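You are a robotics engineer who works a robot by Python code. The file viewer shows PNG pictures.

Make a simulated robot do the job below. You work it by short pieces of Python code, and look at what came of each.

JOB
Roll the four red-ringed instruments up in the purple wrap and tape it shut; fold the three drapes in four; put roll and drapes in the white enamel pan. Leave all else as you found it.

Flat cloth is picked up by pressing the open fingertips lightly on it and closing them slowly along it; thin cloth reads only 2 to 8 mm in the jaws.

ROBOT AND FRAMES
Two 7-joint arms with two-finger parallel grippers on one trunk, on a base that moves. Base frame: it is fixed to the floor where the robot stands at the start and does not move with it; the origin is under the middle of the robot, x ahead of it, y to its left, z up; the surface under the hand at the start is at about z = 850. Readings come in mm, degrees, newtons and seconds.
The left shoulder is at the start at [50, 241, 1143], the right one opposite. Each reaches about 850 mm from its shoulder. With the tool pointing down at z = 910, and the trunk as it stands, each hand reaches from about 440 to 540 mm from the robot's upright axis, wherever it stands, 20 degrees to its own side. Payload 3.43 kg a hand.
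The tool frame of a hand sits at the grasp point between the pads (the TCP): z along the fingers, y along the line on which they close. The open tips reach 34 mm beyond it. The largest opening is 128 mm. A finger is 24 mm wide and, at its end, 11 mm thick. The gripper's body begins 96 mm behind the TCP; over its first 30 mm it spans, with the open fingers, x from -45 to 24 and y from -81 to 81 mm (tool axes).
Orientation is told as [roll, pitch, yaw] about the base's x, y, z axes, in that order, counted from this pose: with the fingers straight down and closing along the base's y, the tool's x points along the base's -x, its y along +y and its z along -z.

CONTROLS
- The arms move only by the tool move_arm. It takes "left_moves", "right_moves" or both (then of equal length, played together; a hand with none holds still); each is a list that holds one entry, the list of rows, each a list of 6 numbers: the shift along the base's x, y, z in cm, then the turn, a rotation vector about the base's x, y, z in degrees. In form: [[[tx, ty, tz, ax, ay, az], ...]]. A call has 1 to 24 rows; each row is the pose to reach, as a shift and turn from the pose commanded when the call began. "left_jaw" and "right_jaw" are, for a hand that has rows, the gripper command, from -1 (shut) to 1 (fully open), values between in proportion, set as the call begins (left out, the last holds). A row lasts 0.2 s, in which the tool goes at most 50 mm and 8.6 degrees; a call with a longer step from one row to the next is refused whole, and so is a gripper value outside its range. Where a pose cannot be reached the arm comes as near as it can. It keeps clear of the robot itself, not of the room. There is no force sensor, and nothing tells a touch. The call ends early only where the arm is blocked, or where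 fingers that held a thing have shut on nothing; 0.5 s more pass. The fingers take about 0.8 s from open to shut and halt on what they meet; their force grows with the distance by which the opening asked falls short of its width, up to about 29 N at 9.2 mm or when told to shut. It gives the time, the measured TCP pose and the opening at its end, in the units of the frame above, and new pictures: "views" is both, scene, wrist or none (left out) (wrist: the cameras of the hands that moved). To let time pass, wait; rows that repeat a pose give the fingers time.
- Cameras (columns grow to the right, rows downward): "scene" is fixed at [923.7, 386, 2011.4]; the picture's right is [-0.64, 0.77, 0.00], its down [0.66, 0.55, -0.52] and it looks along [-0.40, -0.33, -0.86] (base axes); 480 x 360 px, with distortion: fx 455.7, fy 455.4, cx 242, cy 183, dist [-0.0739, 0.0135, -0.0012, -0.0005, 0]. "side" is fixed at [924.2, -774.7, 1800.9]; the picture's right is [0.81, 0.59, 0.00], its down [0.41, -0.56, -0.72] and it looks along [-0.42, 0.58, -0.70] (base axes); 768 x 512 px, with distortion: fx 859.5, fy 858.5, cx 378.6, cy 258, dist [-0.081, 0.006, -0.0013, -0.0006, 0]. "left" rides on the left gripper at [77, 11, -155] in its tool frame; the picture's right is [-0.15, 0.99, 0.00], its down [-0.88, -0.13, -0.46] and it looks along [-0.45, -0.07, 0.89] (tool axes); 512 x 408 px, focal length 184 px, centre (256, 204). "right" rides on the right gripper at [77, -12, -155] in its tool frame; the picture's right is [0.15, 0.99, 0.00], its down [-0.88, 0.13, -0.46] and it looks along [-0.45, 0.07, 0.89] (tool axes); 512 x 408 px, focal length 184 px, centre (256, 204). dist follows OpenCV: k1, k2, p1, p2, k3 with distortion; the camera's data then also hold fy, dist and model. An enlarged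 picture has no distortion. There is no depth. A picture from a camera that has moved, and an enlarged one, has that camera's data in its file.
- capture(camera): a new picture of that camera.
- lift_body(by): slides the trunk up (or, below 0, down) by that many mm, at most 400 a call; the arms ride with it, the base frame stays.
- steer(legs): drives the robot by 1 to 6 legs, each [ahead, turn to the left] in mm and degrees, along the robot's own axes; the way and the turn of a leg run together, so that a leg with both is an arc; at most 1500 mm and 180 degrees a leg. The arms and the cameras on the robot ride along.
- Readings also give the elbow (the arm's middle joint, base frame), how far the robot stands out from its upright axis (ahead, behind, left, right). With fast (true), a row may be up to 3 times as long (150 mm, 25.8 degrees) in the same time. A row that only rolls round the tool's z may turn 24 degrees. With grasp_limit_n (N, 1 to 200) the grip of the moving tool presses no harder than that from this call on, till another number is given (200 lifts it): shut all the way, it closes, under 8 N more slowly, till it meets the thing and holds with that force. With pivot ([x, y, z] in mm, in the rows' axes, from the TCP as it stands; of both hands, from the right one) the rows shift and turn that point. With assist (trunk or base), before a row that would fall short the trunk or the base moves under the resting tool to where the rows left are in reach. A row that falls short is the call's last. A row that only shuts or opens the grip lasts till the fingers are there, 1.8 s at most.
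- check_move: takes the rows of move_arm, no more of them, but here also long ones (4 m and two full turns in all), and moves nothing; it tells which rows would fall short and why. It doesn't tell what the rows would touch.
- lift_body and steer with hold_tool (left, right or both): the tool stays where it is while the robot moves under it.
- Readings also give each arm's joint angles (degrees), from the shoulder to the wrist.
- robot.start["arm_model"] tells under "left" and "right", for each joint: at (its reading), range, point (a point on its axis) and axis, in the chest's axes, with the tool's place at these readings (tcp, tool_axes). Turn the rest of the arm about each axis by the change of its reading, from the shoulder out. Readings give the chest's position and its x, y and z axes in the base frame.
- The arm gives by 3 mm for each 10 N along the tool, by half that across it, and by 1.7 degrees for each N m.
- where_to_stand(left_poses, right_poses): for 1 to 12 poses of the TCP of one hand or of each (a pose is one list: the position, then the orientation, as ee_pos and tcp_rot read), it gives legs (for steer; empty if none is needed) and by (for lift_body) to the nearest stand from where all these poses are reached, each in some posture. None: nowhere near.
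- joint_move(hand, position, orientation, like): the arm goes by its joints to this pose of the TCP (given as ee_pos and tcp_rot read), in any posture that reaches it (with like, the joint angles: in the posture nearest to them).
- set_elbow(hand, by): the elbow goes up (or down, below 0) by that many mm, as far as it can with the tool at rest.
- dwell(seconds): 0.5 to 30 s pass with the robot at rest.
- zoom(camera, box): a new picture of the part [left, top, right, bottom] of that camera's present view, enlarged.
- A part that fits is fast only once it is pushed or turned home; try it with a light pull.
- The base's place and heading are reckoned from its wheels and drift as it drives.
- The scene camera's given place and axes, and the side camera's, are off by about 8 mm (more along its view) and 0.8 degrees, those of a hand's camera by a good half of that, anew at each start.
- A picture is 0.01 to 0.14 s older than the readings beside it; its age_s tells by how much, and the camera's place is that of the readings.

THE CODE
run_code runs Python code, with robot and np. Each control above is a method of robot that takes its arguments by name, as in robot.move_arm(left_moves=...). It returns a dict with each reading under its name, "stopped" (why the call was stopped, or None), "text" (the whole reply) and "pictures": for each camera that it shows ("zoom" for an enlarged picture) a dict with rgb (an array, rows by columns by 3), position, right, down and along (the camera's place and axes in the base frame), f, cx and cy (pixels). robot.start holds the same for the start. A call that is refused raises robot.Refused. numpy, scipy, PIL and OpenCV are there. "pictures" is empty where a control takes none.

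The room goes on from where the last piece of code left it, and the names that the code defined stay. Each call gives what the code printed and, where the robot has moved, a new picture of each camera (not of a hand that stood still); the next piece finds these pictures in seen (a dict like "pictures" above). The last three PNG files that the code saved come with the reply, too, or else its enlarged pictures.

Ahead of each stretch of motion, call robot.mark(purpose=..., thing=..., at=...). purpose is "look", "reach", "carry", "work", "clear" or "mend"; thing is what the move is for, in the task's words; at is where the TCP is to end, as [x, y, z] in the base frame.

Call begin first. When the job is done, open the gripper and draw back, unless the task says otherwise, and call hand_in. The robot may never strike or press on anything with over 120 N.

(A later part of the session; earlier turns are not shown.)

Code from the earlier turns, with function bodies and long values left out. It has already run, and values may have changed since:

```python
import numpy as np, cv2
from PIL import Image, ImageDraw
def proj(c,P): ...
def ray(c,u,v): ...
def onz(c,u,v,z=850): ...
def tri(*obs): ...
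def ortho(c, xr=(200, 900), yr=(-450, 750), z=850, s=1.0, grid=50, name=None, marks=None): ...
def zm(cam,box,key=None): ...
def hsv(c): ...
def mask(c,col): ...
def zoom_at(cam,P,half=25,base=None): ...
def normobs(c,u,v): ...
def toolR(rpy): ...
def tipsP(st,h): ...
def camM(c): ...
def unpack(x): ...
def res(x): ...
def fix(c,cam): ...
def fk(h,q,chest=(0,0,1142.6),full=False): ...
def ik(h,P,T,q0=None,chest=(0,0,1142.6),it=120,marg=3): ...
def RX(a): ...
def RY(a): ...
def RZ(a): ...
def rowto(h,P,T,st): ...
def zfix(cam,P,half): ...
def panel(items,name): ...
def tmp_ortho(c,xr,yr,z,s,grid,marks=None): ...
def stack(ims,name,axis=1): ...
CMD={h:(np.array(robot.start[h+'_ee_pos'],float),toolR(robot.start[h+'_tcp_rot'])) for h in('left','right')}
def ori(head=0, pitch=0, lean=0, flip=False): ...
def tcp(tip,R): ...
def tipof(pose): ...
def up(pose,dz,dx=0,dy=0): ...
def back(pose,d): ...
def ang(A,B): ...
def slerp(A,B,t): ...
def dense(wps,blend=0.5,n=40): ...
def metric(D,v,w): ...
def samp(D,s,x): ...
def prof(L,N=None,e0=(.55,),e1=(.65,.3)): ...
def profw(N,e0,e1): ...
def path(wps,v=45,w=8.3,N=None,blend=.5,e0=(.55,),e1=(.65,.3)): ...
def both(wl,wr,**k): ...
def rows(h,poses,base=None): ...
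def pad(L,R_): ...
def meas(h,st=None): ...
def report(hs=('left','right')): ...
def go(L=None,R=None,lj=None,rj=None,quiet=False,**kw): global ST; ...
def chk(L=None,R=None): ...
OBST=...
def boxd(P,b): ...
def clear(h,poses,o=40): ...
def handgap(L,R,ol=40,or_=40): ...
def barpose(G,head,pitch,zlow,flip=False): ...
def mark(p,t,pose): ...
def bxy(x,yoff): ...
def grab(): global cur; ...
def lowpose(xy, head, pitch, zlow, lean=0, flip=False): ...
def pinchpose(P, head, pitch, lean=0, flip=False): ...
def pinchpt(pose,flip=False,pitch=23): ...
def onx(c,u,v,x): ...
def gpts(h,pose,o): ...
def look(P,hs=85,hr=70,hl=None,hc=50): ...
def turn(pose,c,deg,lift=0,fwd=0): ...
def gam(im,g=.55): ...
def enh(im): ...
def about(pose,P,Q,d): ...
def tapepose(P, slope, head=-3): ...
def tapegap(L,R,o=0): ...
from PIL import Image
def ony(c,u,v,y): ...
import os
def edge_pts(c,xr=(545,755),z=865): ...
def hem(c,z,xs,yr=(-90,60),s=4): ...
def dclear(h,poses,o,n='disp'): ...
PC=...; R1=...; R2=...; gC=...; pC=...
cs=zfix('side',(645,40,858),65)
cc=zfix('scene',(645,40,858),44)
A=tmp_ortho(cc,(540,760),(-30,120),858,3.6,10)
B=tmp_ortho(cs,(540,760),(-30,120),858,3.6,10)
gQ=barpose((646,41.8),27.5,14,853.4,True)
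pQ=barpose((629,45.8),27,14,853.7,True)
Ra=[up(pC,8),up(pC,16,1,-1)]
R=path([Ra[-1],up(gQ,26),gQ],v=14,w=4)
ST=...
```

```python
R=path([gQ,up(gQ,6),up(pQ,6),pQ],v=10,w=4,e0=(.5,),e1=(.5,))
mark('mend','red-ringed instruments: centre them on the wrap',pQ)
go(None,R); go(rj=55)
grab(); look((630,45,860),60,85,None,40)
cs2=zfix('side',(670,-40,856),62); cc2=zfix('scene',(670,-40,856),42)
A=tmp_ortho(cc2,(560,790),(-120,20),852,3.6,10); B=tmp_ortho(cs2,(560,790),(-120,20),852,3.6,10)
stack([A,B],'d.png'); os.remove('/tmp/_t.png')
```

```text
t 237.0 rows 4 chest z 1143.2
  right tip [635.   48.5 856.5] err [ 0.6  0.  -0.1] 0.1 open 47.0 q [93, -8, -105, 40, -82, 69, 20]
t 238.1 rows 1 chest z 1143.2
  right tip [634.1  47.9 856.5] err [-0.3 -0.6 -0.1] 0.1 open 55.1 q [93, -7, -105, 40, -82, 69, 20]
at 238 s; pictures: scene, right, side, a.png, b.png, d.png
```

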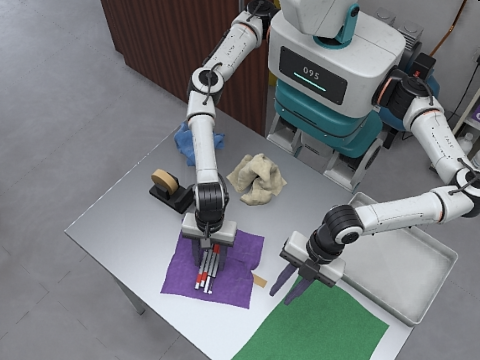

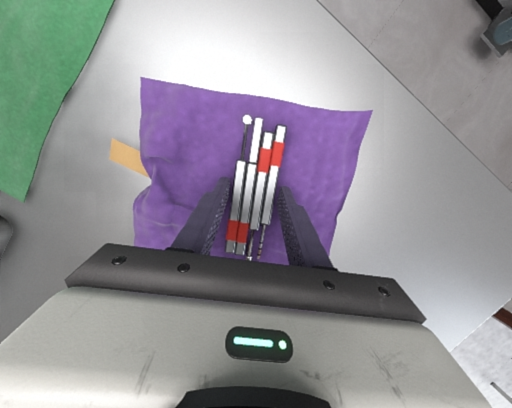

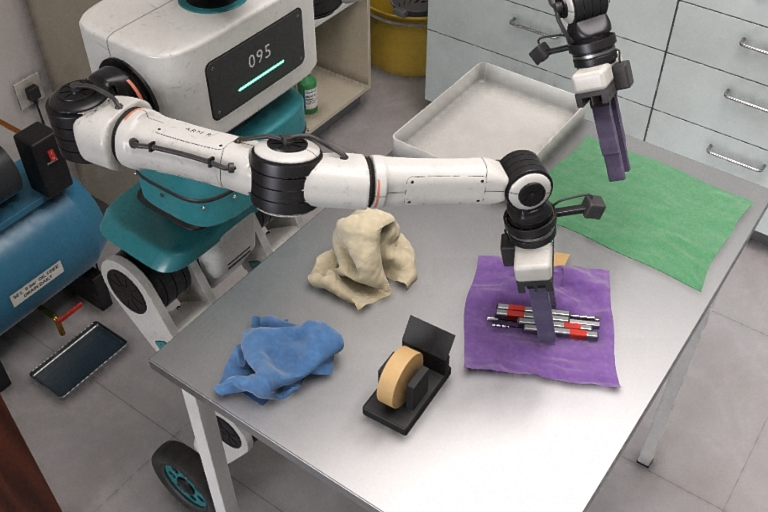

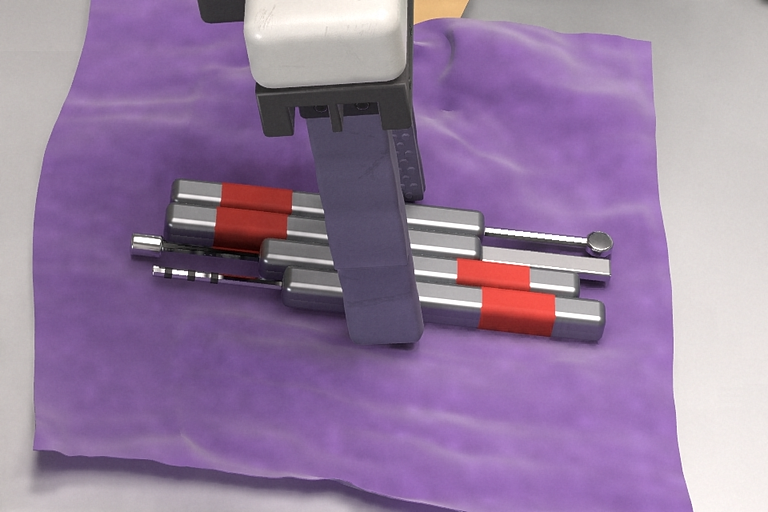

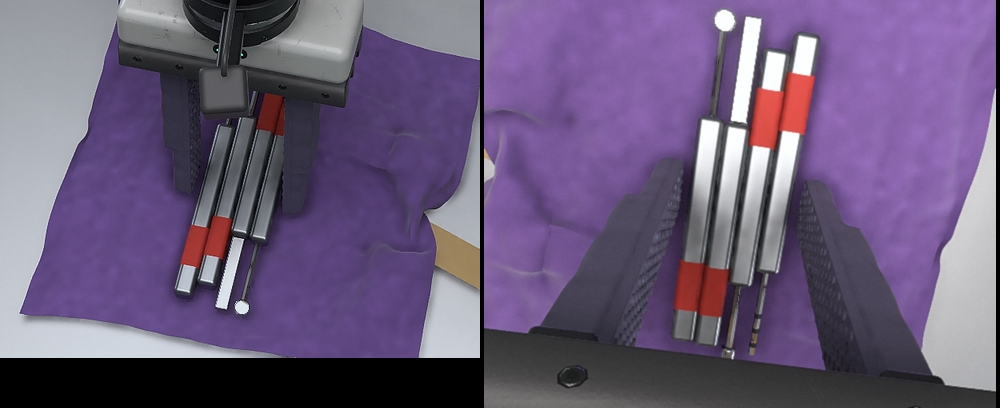

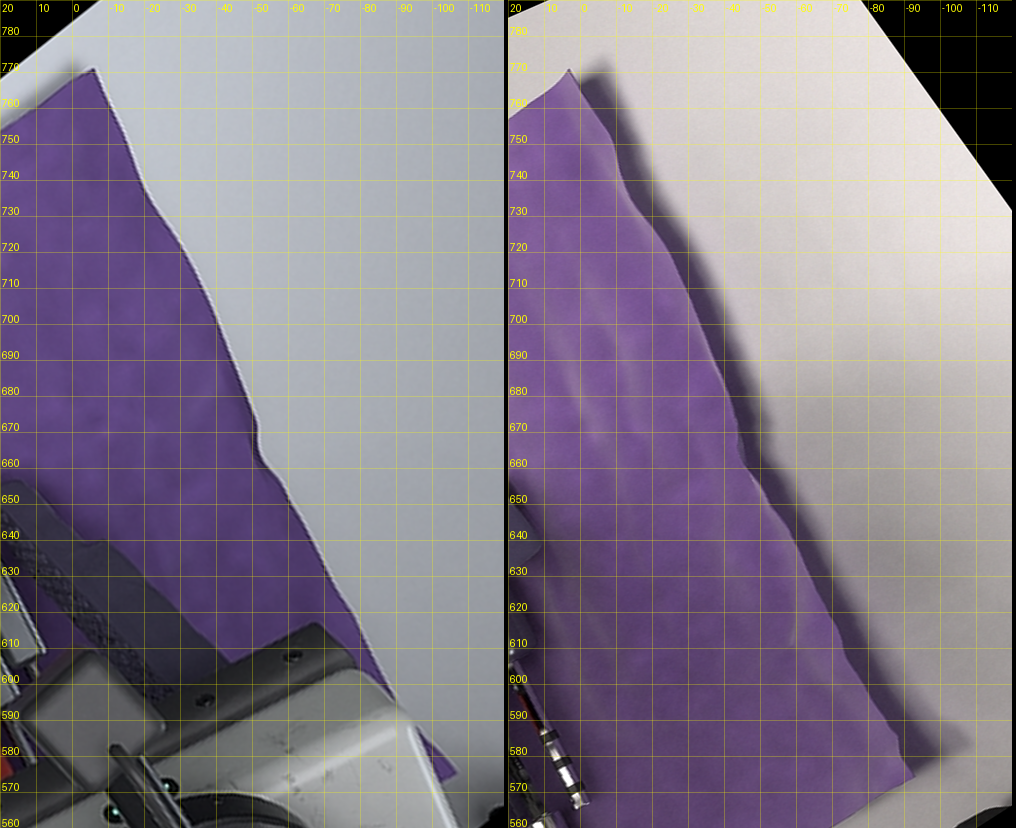

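```python
HD=27; WO=np.array([576,-102.]); WU=np.array([np.cos(np.radians(HD)),np.sin(np.radians(HD))]); WN=np.array([-WU[1],WU[0]])
def W(u,n): return WO+u*WU+n*WN+np.array([0,.7])
def wl_(u,n,p,z,lean=0,flip=True): return lowpose(W(u,n),HD,p,z,lean,flip)
for PE in (10,13,16,20):
    gE=wl_(103,13.5,PE,850.3)
    R=path([CMD['right'],up(CMD['right'],24),wl_(106,30,PE,885),up(gE,12),gE],v=30,e1=(.6,.3,.12))
    if 'every row' in chk(None,R): break
print(PE)
mark('reach','purple wrap: pinch its right hem',gE)
go(None,R[:2],quiet=True); go(None,R[2:],rj=28)
R=[wl_(103,13.5+dn,PE,850.3) for dn in (1.5,4.5,8,11,12.5)]
if ST['right_ee_pos'][2]-gE[0][2]>0.6:
    mark('work','purple wrap: pinch its right hem',R[-1])
    go(None,R,rj=0,grasp_limit_n=9)
grab(); look((665,-35,860),45,60,None,30)
```

```text
chk 7 every row is in reach
10
t 240.6 rows 5 chest z 1143.2
  right tip [670.6 -38.4 853.9] err [ 0.3 -0.4  1.5] 0.3 open 27.0 q [90, -8, -102, 19, -78, 76, 0]
t 242.7 rows 5 chest z 1143.2
  right tip [664.8 -27.4 854.3] err [-0.1 -0.5  1.9] 0.2 open 2.2 q [90, -7, -103, 25, -79, 75, 4]
at 243 s; pictures: scene, right, side, a.png, b.png
```

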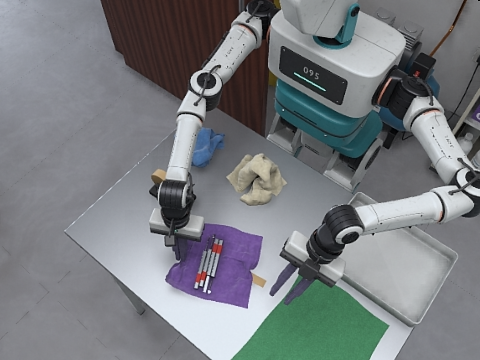

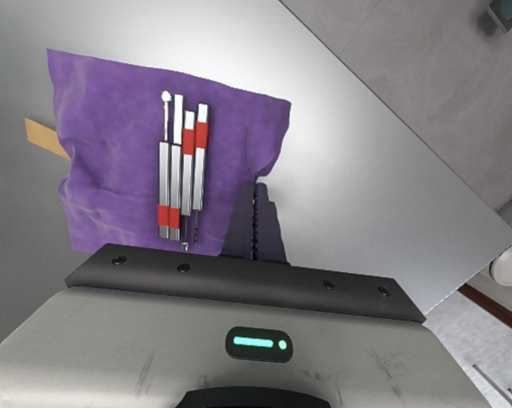

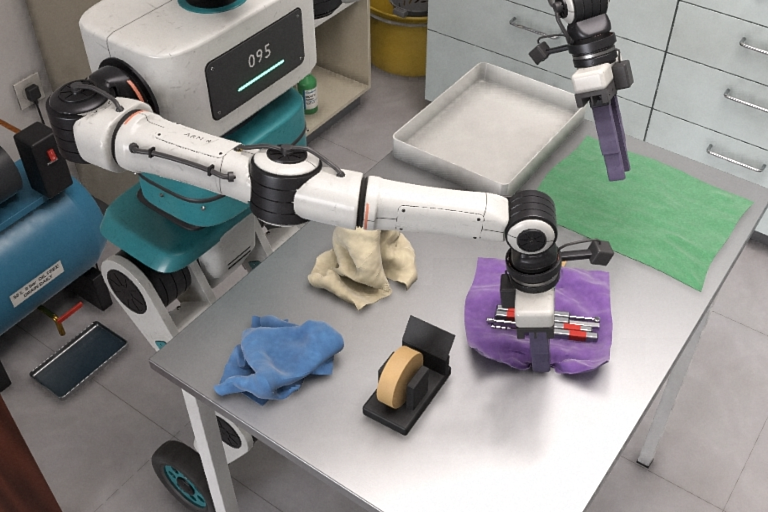

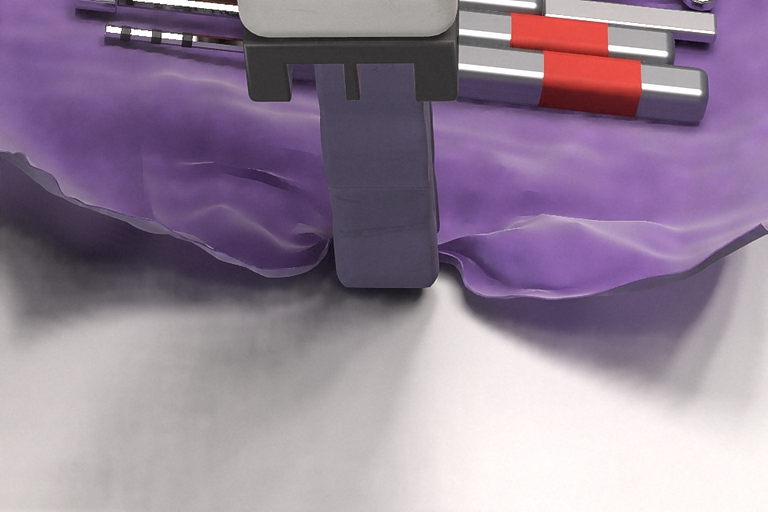

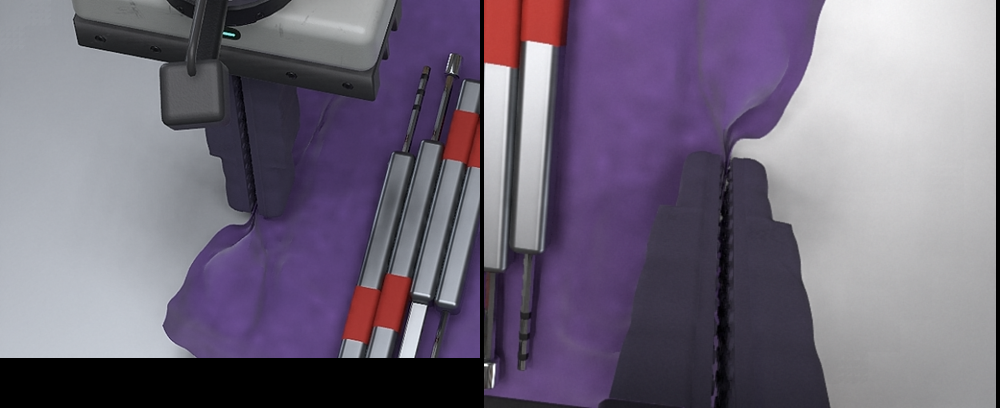

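```python
for PT in (18,22,26,30):
    pts=[(38,880,11),(60,898,12),(84,904,14),(106,893,16),(120,873,17)]
    R1=path([CMD['right']]+[wl_(103,n_,p,z) for n_,z,p in pts],v=19,w=5)
    pts=[(130,871),(138,869.5),(146,868.5),(153,868),(158,866),(160,861),(159.5,856)]
    R2=[wl_(103,n_,min(PT,17+3*(i+1)),z) for i,(n_,z) in enumerate(pts)]
    if 'every row' in chk(None,R1+R2): break
print(PT); handgap([CMD['left']],R2,28,30)
mark('work','purple wrap: fold the short flap over the instruments',R1[-1])
go(None,R1,grasp_limit_n=18)
grab(); look((625,50,868),70,80,None,44)
```

```text
chk 16 every row is in reach
18
handgap (np.float64(85.3), 4, 'body', 'body')
t 245.2 rows 9 chest z 1143.2
  right tip [621.7  56.6 876.9] err [-0.1 -0.1  0.4] 0.1 open 2.2 q [96, -3, -104, 52, -84, 67, 28]
at 246 s; pictures: scene, right, side, a.png, b.png
```

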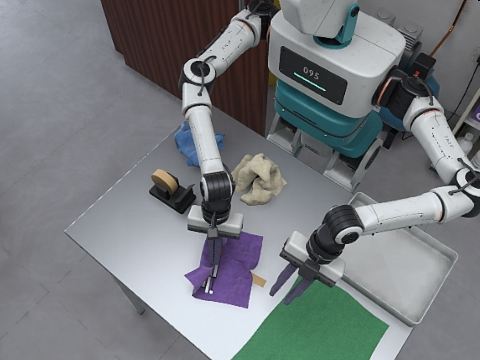

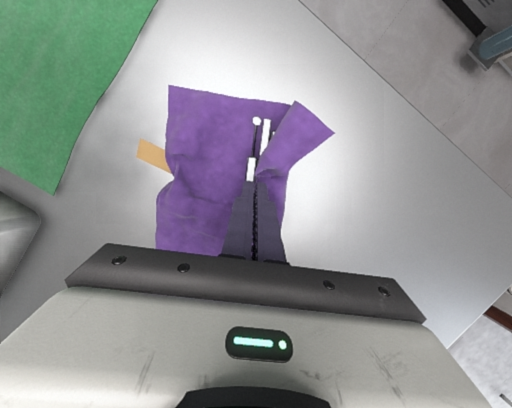

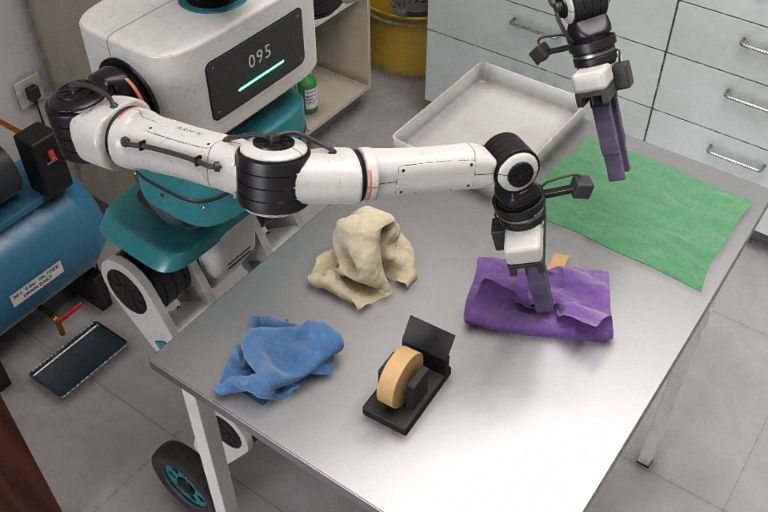

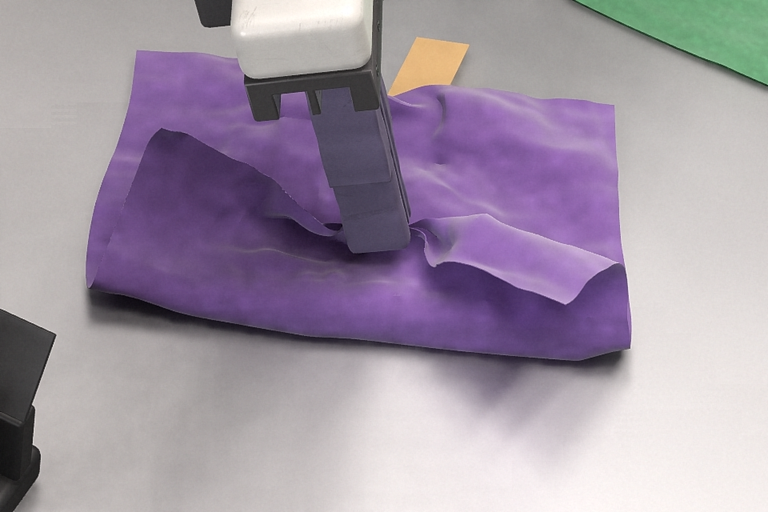

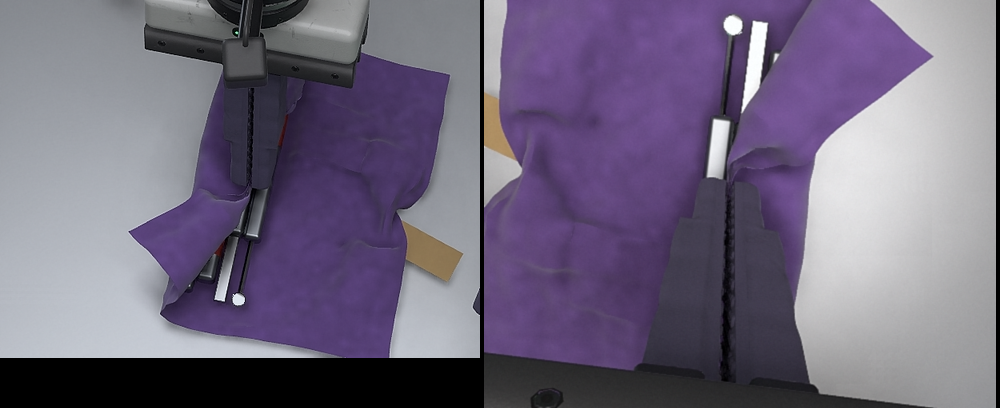

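```python
mark('work','purple wrap: tuck the short flap round the instruments',R2[-1])
go(None,R2,rj=30)
grab(); look((625,50,868),70,90,70,44)
```

```text
t 247.3 rows 7 chest z 1142.2
  right tip [604.5  91.7 866.4] err [0.3 0.1 6.7] 0.7 open 30.0 q [96, -7, -108, 53, -84, 64, 34]
at 247 s; pictures: scene, right, side, a.png, b.png
```

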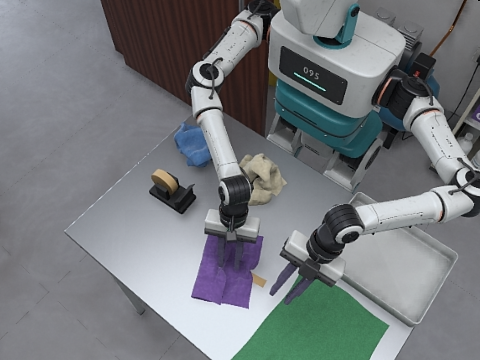

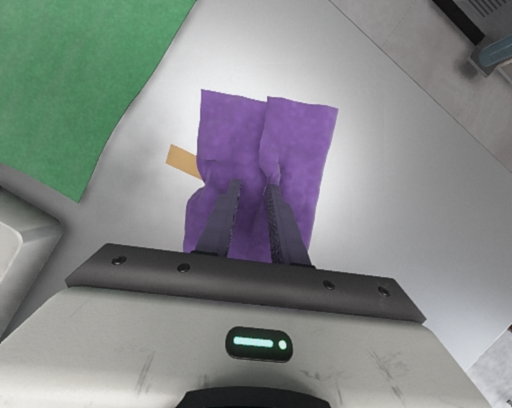

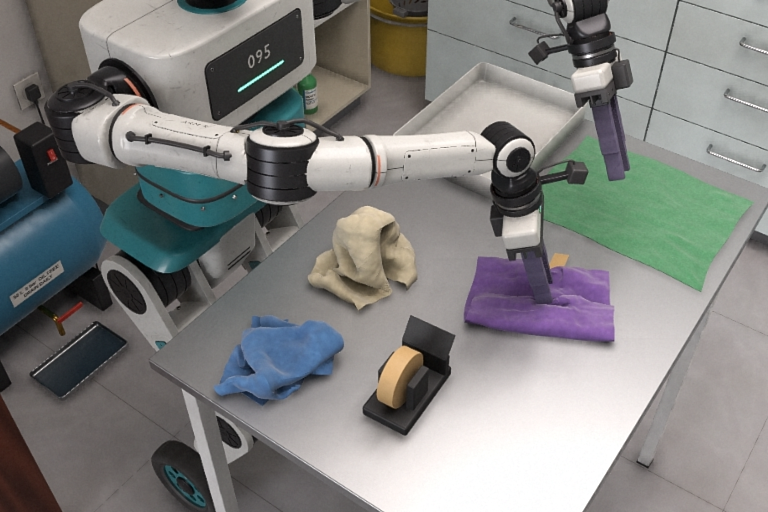

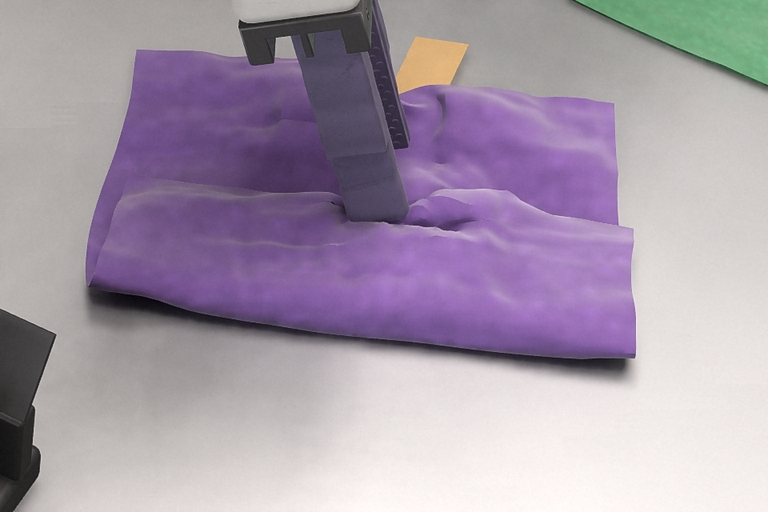

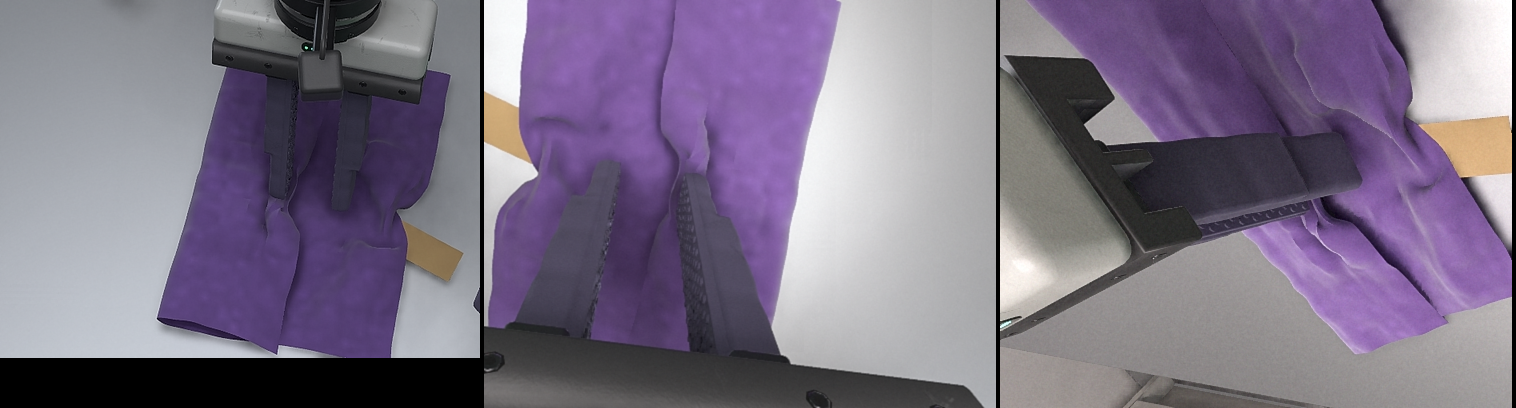

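```python
def wortho(c,ur,nr,z,s,grid=20):
    Wd=int((nr[1]-nr[0])*s); Hd=int((ur[1]-ur[0])*s); jj,ii=np.meshgrid(np.arange(Wd),np.arange(Hd))
    U_=ur[1]-(ii+.5)/s; N_=nr[1]-(jj+.5)/s; XY=WO+U_.ravel()[:,None]*WU+N_.ravel()[:,None]*WN
    uv=proj(c,np.c_[XY,np.full(len(XY),z)]).astype(np.float32)
    im=cv2.remap(np.ascontiguousarray(c['rgb']),uv[:,0].reshape(Hd,Wd),uv[:,1].reshape(Hd,Wd),cv2.INTER_CUBIC)
    I=Image.fromarray(im); D=ImageDraw.Draw(I,'RGBA')
    for x in range(int(np.ceil(ur[0]/grid))*grid,int(ur[1])+1,grid):
        i=(ur[1]-x)*s; D.line([(0,i),(Wd,i)],fill=(255,255,0,55)); D.text((2,i-11),str(x),fill=(255,255,0,255))
    for y in range(int(np.ceil(nr[0]/grid))*grid,int(nr[1])+1,grid):
        j=(nr[1]-y)*s; D.line([(j,0),(j,Hd)],fill=(255,255,0,55)); D.text((j+2,2),str(y),fill=(255,255,0,255))
    return np.array(I)
def wview(ur=(-15,240),nr=(50,290),z=860,s=3,name='d.png',hs=85,hc=56):
    P=(*W(np.mean(ur),np.mean(nr)),z)
    stack([wortho(zfix('scene',P,hc),ur,nr,z,s),wortho(zfix('side',P,hs),ur,nr,z,s)],name)
wview(z=860)
```

```text
at 247 s; pictures: d.png
```

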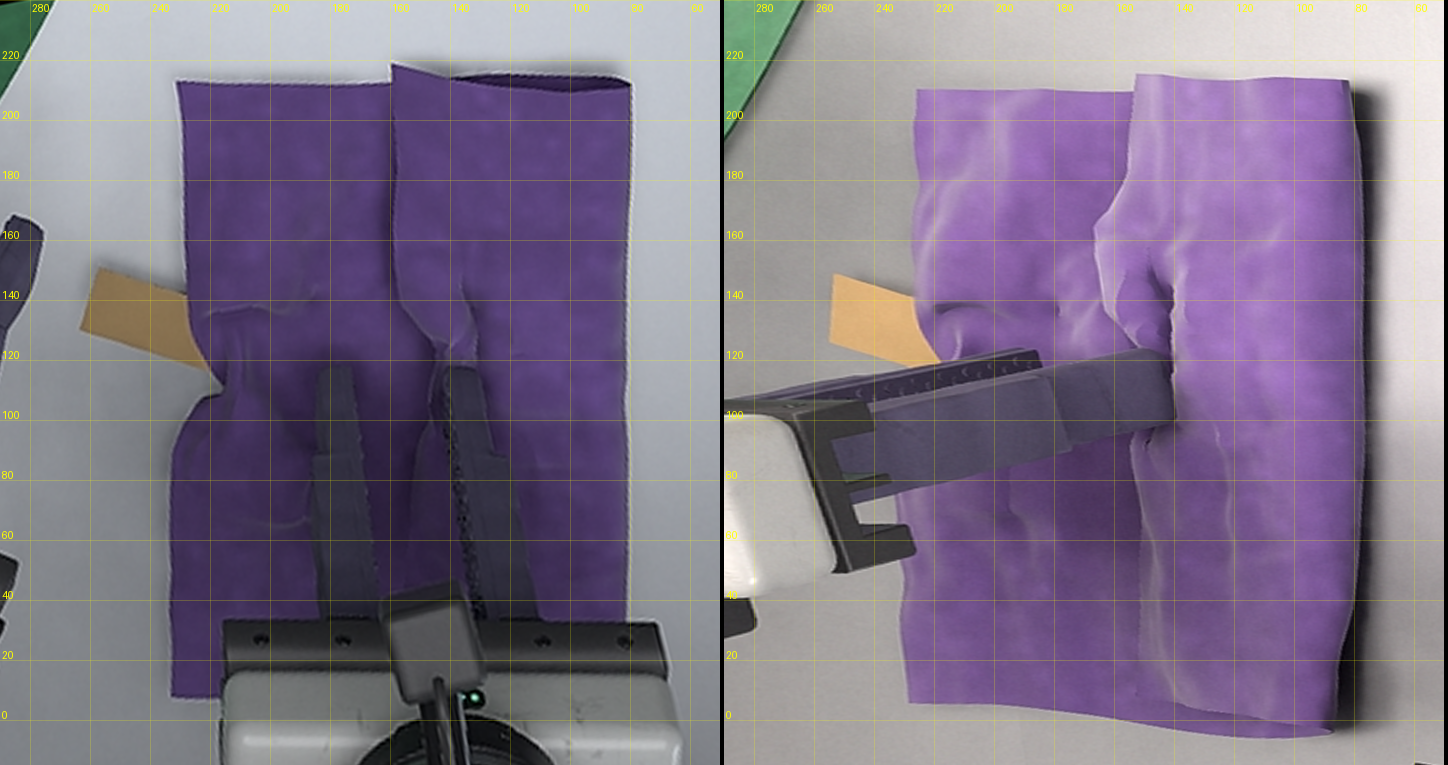

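```python
def wL(u,n,p,z,lean=0,dh=0): return lowpose(W(u,n),HD+dh,p,z,lean,False)
Rfar=tcp((690,-120,1000),ori(20,22,-25,True))
def reach(Lp,Rp): 
    return robot.check_move(left_moves=[rows('left',[CMD['left'],Lp])],right_moves=[rows('right',[Rfar,Rp])])['text'][:110]
for p,l,dh in [(45,0,0),(45,0,-10),(45,8,-5),(40,0,-8),(48,10,0)]:
    Lp=wL(80,80,p,872,l,dh); print(p,l,dh,reach(Lp,Rfar)); clear('left',[Lp],3)
    for PR in (10,14):
        Rp=wl_(118,112,PR,853); handgap([Lp],[Rp],3,70)
for PR in (8,10,12): print(PR,robot.check_move(right_moves=[rows('right',[wl_(118,125,PR,885),wl_(118,112,PR,853),wl_(118,45,PR,865)])])['text'][:120])
```

```text
45 0 0 every row is in reach
left clear {'fing-table': (21.7, 0), 'body-disp': (7.1, 0)}
handgap (np.float64(14.2), 0, 'fing', 'fing')
handgap (np.float64(11.4), 0, 'fing', 'fing')
45 0 -10 every row is in reach
left clear {'fing-table': (21.7, 0), 'body-disp': (17.4, 0)}
handgap (np.float64(14.2), 0, 'fing', 'fing')
handgap (np.float64(11.4), 0, 'fing', 'fing')
45 8 -5 every row is in reach
left clear {'fing-table': (20.0, 0), 'body-disp': (25.6, 0)}
handgap (np.float64(14.2), 0, 'fing', 'fing')
handgap (np.float64(11.4), 0, 'fing', 'fing')
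40 0 -8 every row is in reach
left clear {'fing-table': (21.7, 0), 'body-disp': (21.2, 0)}
handgap (np.float64(11.6), 0, 'body', 'body')
handgap (np.float64(4.6), 0, 'body', 'body')
48 10 0 every row is in reach
left clear {'fing-table': (19.7, 0), 'body-disp': (19.1, 0)}
handgap (np.float64(14.3), 0, 'fing', 'fing')
handgap (np.float64(11.4), 0, 'fing', 'fing')
8 right hand would fall short: row 1, 2, 3 (row 1: the arm would meet the robot's body; short by 14.0 mm and 3.0 degrees; 
10 right hand would fall short: row 1, 2, 3 (row 1: the arm is stretched; short by 8.0 mm and 1.0 degrees; no clear posture
12 every row is in reach
at 247 s; pictures: scene, side
```

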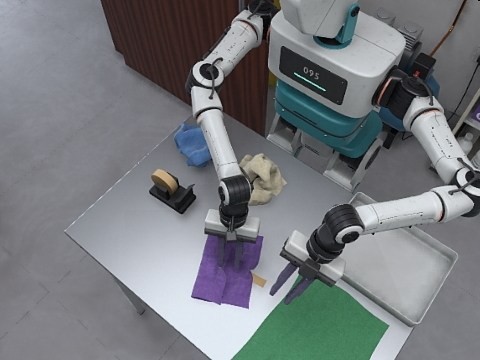

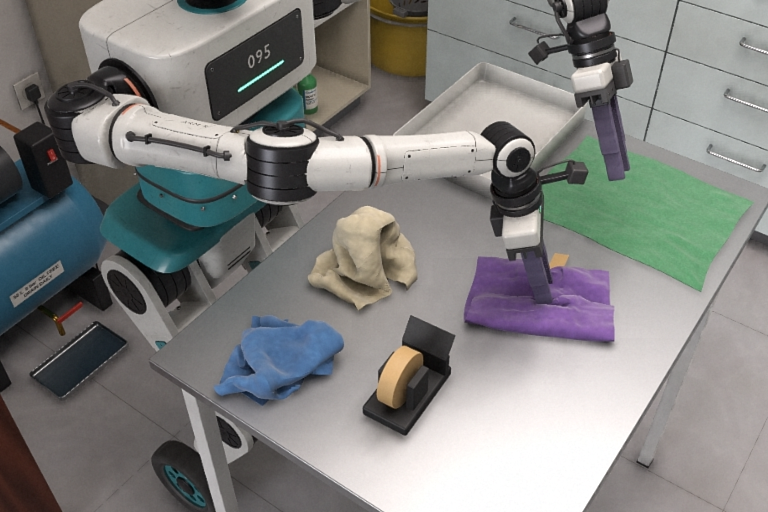

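```python
OBST['beige']=((280,425),(-95,62),(850,932)); OBST['blue']=((270,440),(-320,-160),(850,915))
Rw=tcp((*W(160,5),965),ori(22,20,-22,True))
R=path([CMD['right'],wl_(103,162,18,872),wl_(108,160,18,898),tcp((*W(135,90),945),ori(25,19,-8,True)),Rw],v=32,w=7)
gO=wL(76,215,27,849.8,0,-5)
L=[CMD['left']]*3+path([CMD['left'],up(gO,70,10,25),up(gO,15),gO],v=34,w=7,e1=(.6,.3,.12))
L,R=pad(L,R); print(len(L)); handgap(L,R,28,30); clear('left',L,28); clear('right',R,30)
if 'every row' in chk(L,R):
    mark('reach','purple wrap: pinch the long flap beside the tape',gO)
    go(L,R,lj=28)
    grab(); look((560,130,860),55,None,70,36); wview(z=858,name='d.png')
```

```text
12
handgap (np.float64(64.8), 1, 'body', 'body')
left clear {'fing-table': (-0.5, 11), 'cam-beige': (28.9, 11)}
right clear {'fing-table': (21.9, 0)}
chk 12 right hand would fall short: row 8, 9, 10, 11, 12 (row 8: the arm is stretched; short by 18.0 mm and 3.0 degrees; no clear posture reaches the last pose from here; it does with the base 100.0 mm ahead and 0.0 to the left; it does with the tool turned by [5.0, -13.0, -6.0] degrees about the base axes; with assist the robot looks for a place from which the rows are in reach)
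at 247 s; pictures: scene, side
```

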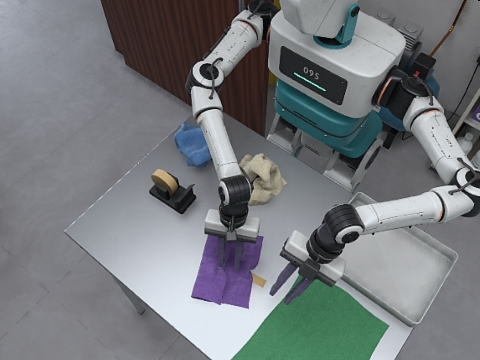

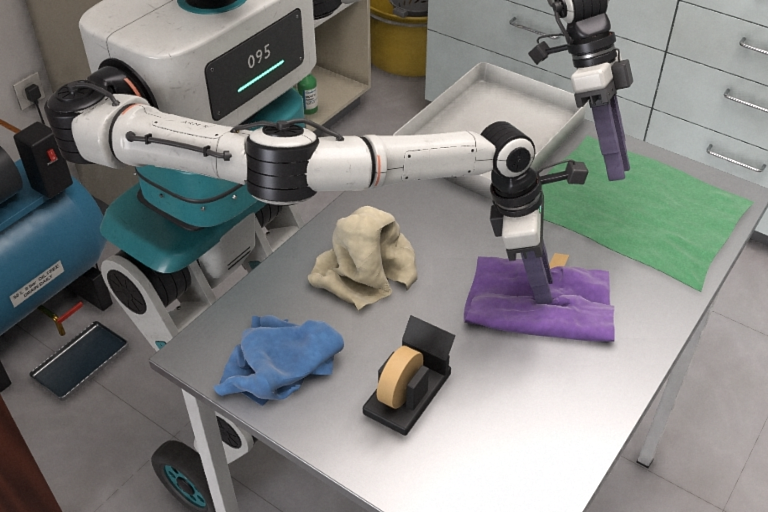

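```python
Rw=tcp((*W(122,25),965),ori(25,17,-8,True))
R=path([CMD['right'],wl_(103,162,18,872),wl_(106,160,18,898),tcp((*W(118,90),945),ori(26,18,-4,True)),Rw],v=32,w=7)
L=[CMD['left']]*3+path([CMD['left'],up(gO,70,10,25),up(gO,15),gO],v=34,w=7,e1=(.6,.3,.12))
L,R=pad(L,R); print(len(L)); handgap(L,R,28,30)
if 'every row' in chk(L,R):
    mark('reach','purple wrap: pinch the long flap beside the tape',gO)
    go(L,R,lj=28)
    grab(); look((560,130,860),55,None,70,36); wview(z=858,name='d.png')
```

```text
12
handgap (np.float64(66.0), 1, 'body', 'body')
chk 12 every row is in reach
t 250.1 rows 12 chest z 1142.0
  left tip [554.1 127.9 856.4] err [-0.4 -0.3  1.1] 0.3 open 27.8 q [98, 25, -108, 100, -113, 79, -78]
  right tip [673.  -24.2 965.6] err [-0.5 -0.5  0.6] 0.3 open 30.0 q [100, 3, -97, 37, -74, 76, 9]
at 250 s; pictures: scene, right, left, side, a.png, b.png, d.png
```

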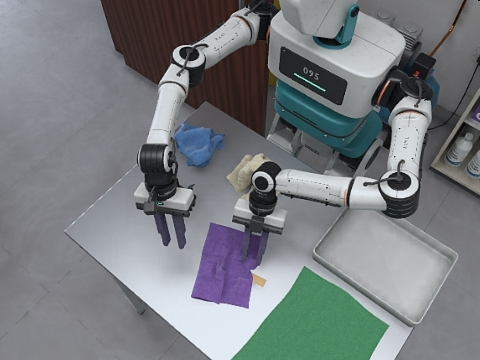

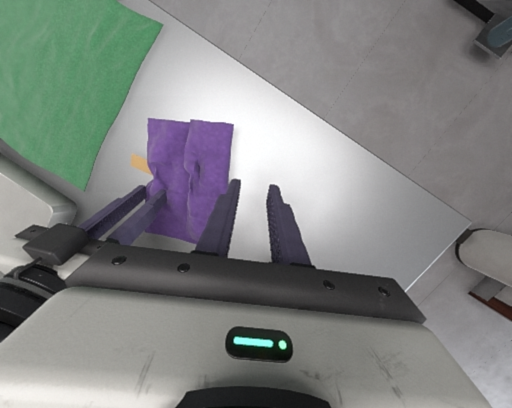

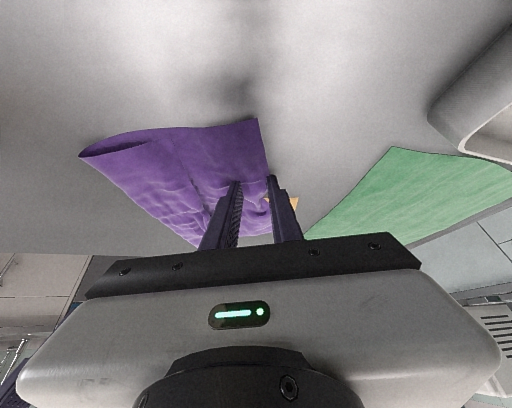

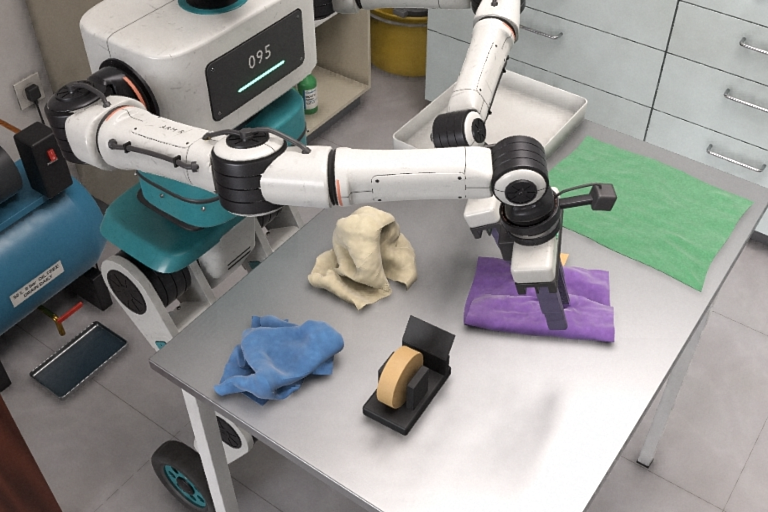

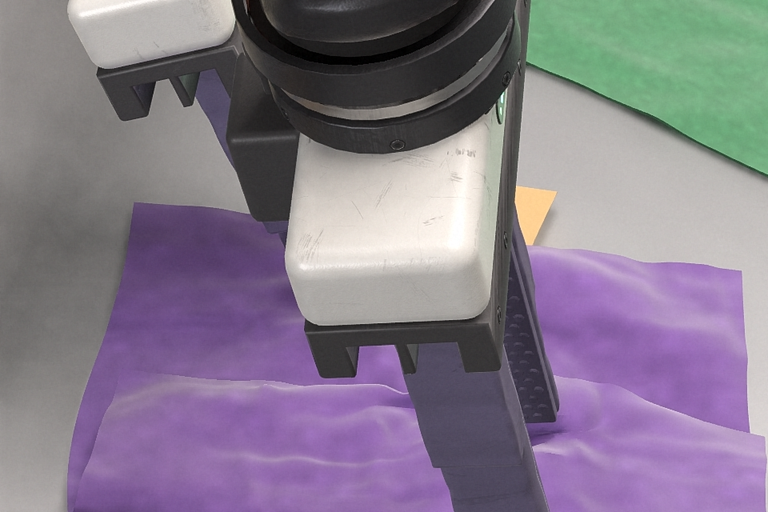

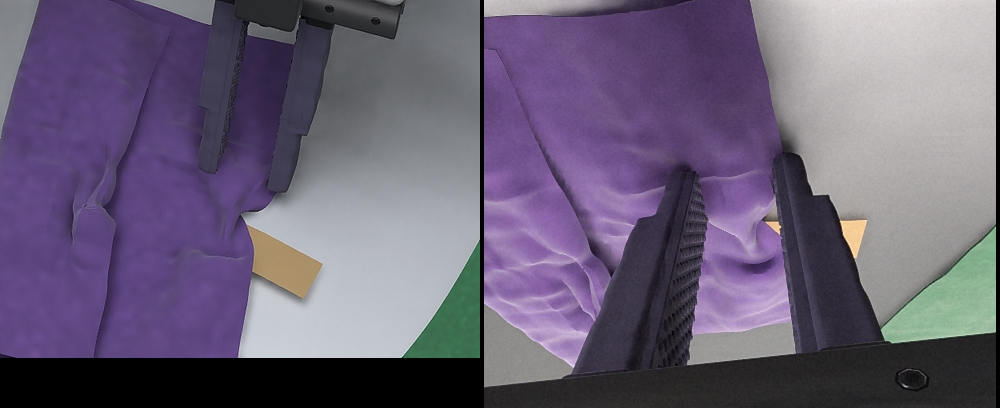

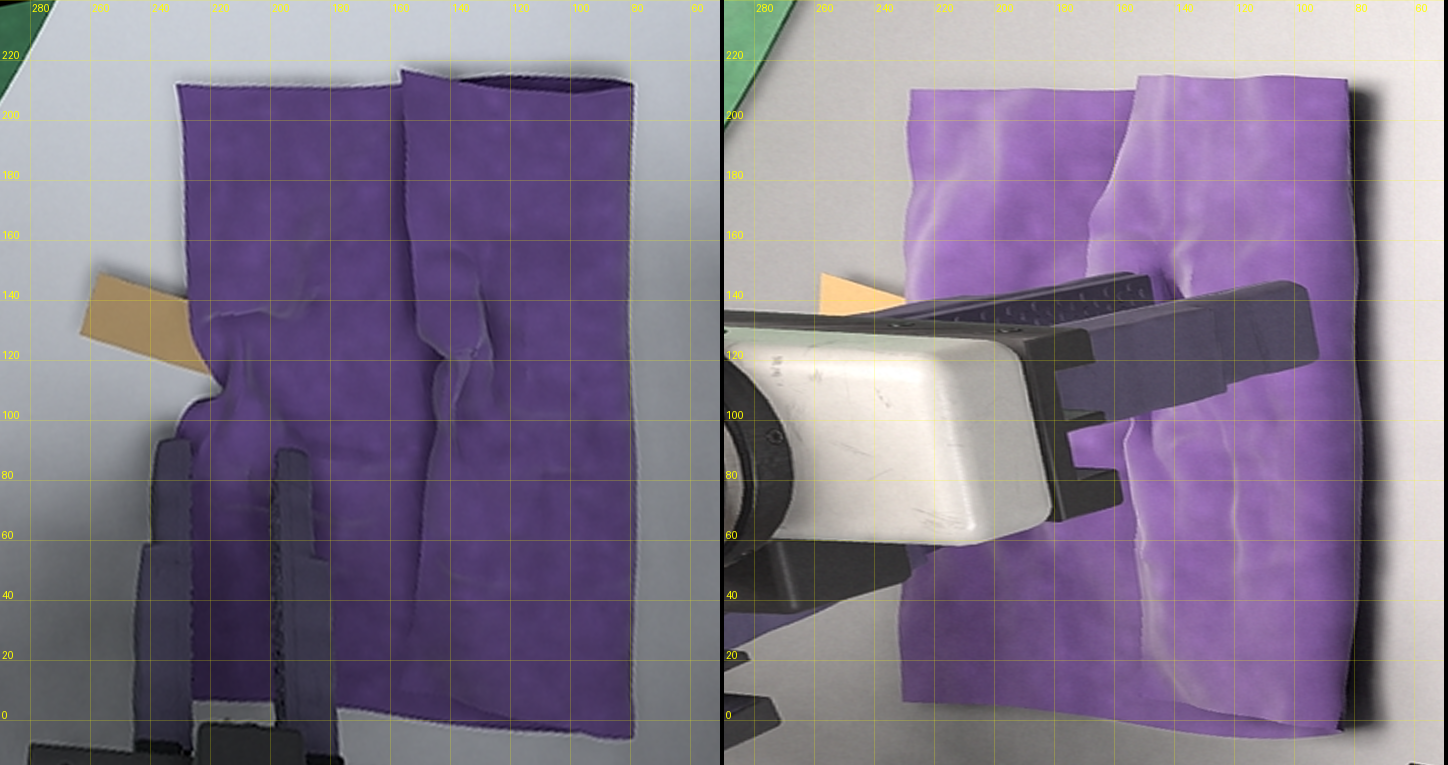

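```python
L=[wL(76,215-dn,27,849.8,0,-5) for dn in (1.5,4.5,8,11,12.5)]
mark('work','purple wrap: pinch the long flap',L[-1])
go(L,lj=0,grasp_limit_n=9)
if ST['left_opening']>4: ST=robot.dwell(seconds=0.5); report(['left'])
pts=[(197,870,29,6),(180,888,33,12),(150,894,39,12),(120,888,44,8),(102,880,46,6),(92,875,46,6)]
L=path([CMD['left']]+[wL(76,n_,p,z,l,-5) for n_,z,p,l in pts],v=17,w=5)
clear('left',L,3); handgap(L,[CMD['right']],3,30)
if ST['left_opening']>1 and 'every row' in chk(L):
    mark('work','purple wrap: roll the long flap over the instruments',L[-1])
    go(L,grasp_limit_n=20)
grab(); look((620,45,870),70,80,70,44); wview(nr=(20,200),z=868,name='d.png')
```

```text
t 251.5 rows 5 chest z 1142.0
  left tip [559.7 116.6 856.3] err [-0.3 -0.5  1.1] 0.3 open 9.2 q [97, 22, -107, 97, -112, 79, -78]
  left tip [559.6 116.6 856.3] err [-0.4 -0.3  1.1] 0.2 open 1.9 q [97, 23, -107, 97, -113, 79, -79]
left clear {'fing-table': (7.4, 0), 'body-disp': (29.7, 9), 'cam-beige': (0.0, 8)}
handgap (np.float64(71.4), 9, 'fing', 'fing')
chk 10 every row is in reach
t 254.8 rows 10 chest z 1142.0
  left tip [608.9  18.2 883.6] err [ 0.5  0.5 -0. ] 0.2 open 1.9 q [95, 4, -109, 87, -130, 83, -63]
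at 255 s; pictures: scene, left, side, a.png, b.png, d.png
```

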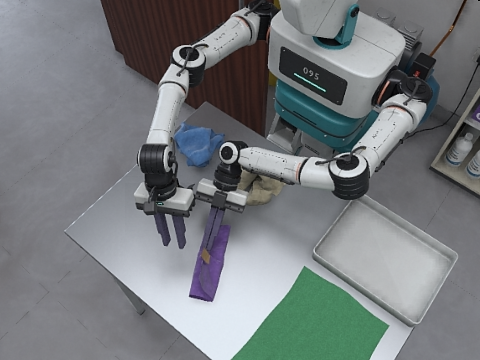

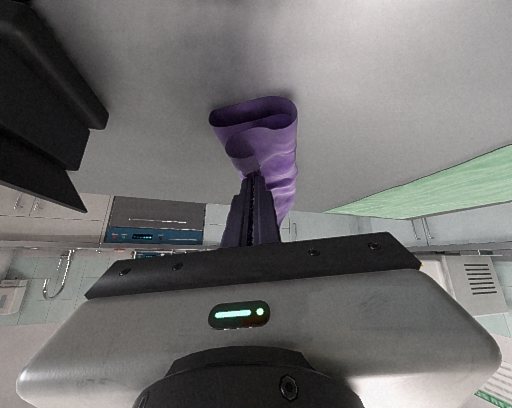

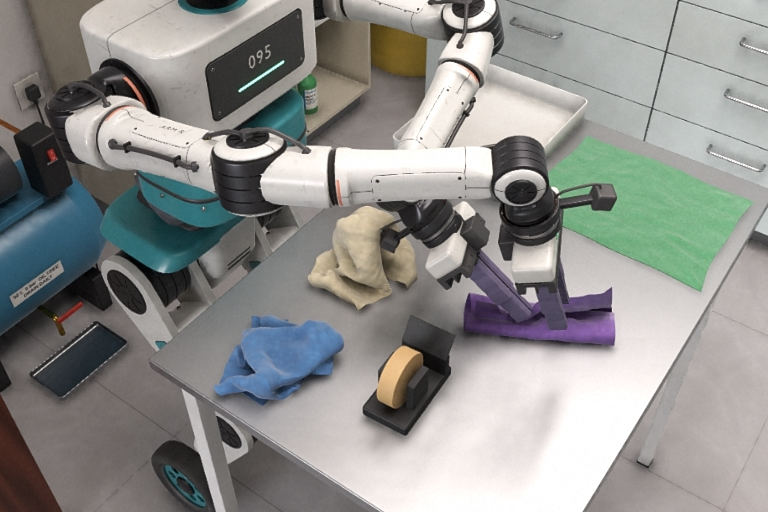

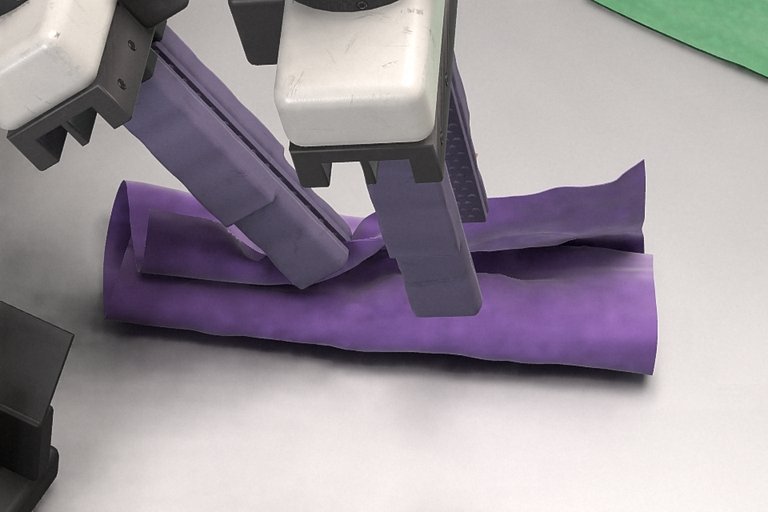

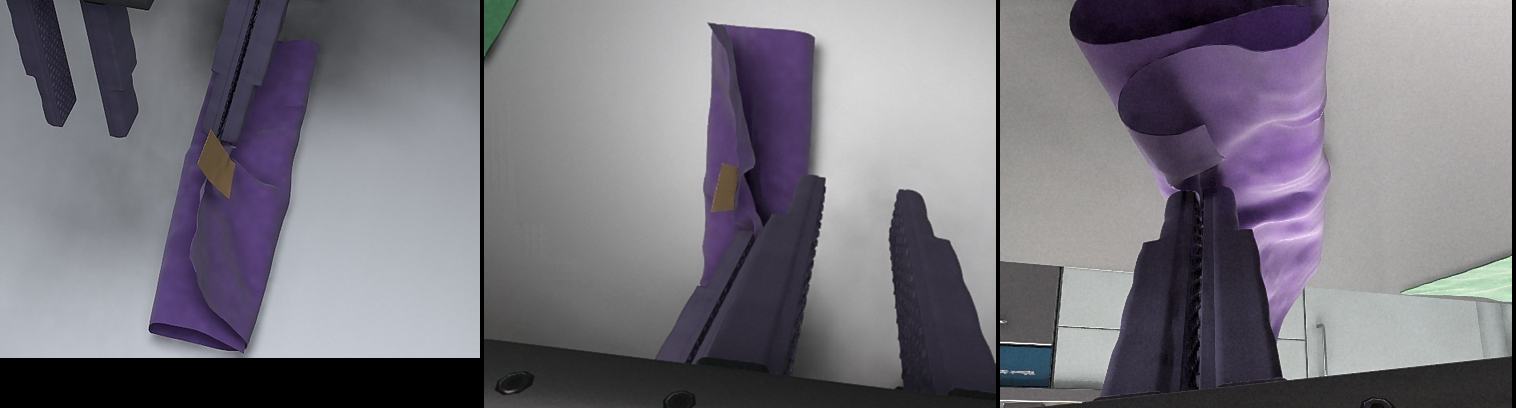

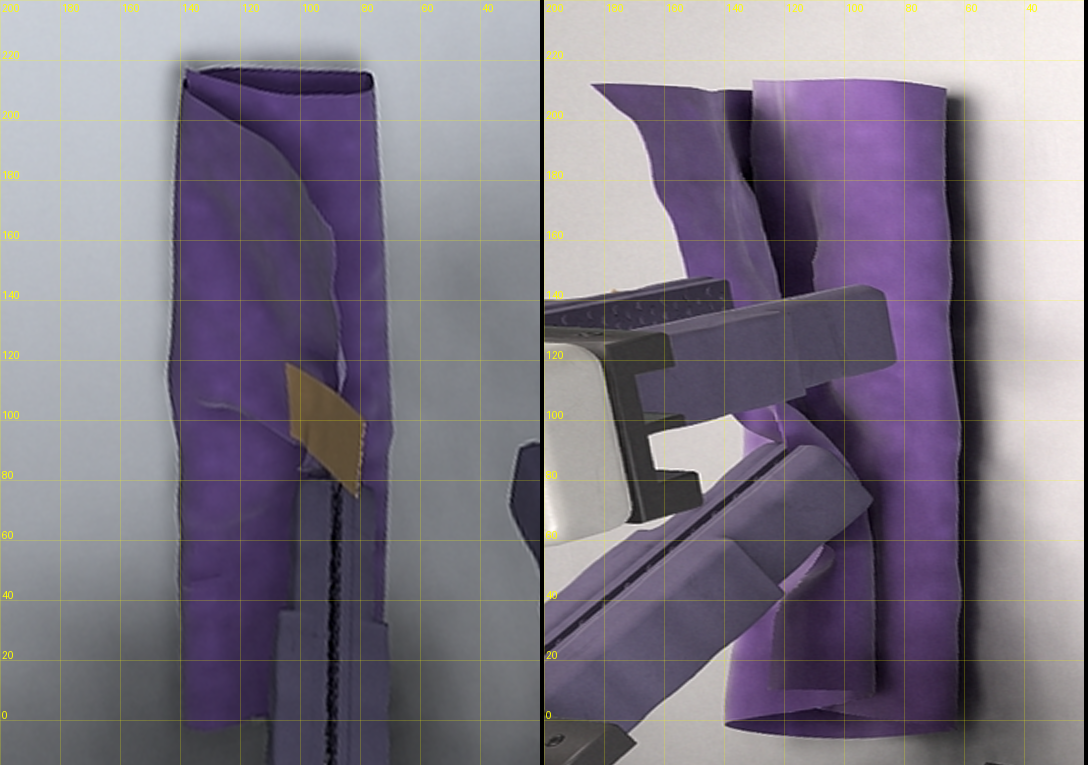

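```python
pts=[(108,897,46,8),(140,910,46,12),(175,898,46,16),(196,872,46,18)]
L=path([CMD['left']]+[wL(76,n_,p,z,l,-5) for n_,z,p,l in pts],v=24,w=5)
clear('left',L,3); handgap(L,[CMD['right']],3,30)
if 'every row' in chk(L):
    mark('mend','purple wrap: lay the long flap back to take up slack',L[-1])
    go(L)
grab(); look((620,55,865),70,80,70,44); wview(nr=(40,270),z=864,name='d.png')
```

```text
left clear {'fing-table': (18.3, 7), 'cam-beige': (0.0, 6)}
handgap (np.float64(68.8), 1, 'body', 'body')
chk 8 every row is in reach
t 257.4 rows 8 chest z 1142.0
  left tip [560.9 109.9 880.9] err [-0.3 -0.7  0.3] 0.4 open 1.9 q [96, 28, -112, 117, -144, 80, -48]
at 258 s; pictures: scene, left, side, a.png, b.png, d.png
```

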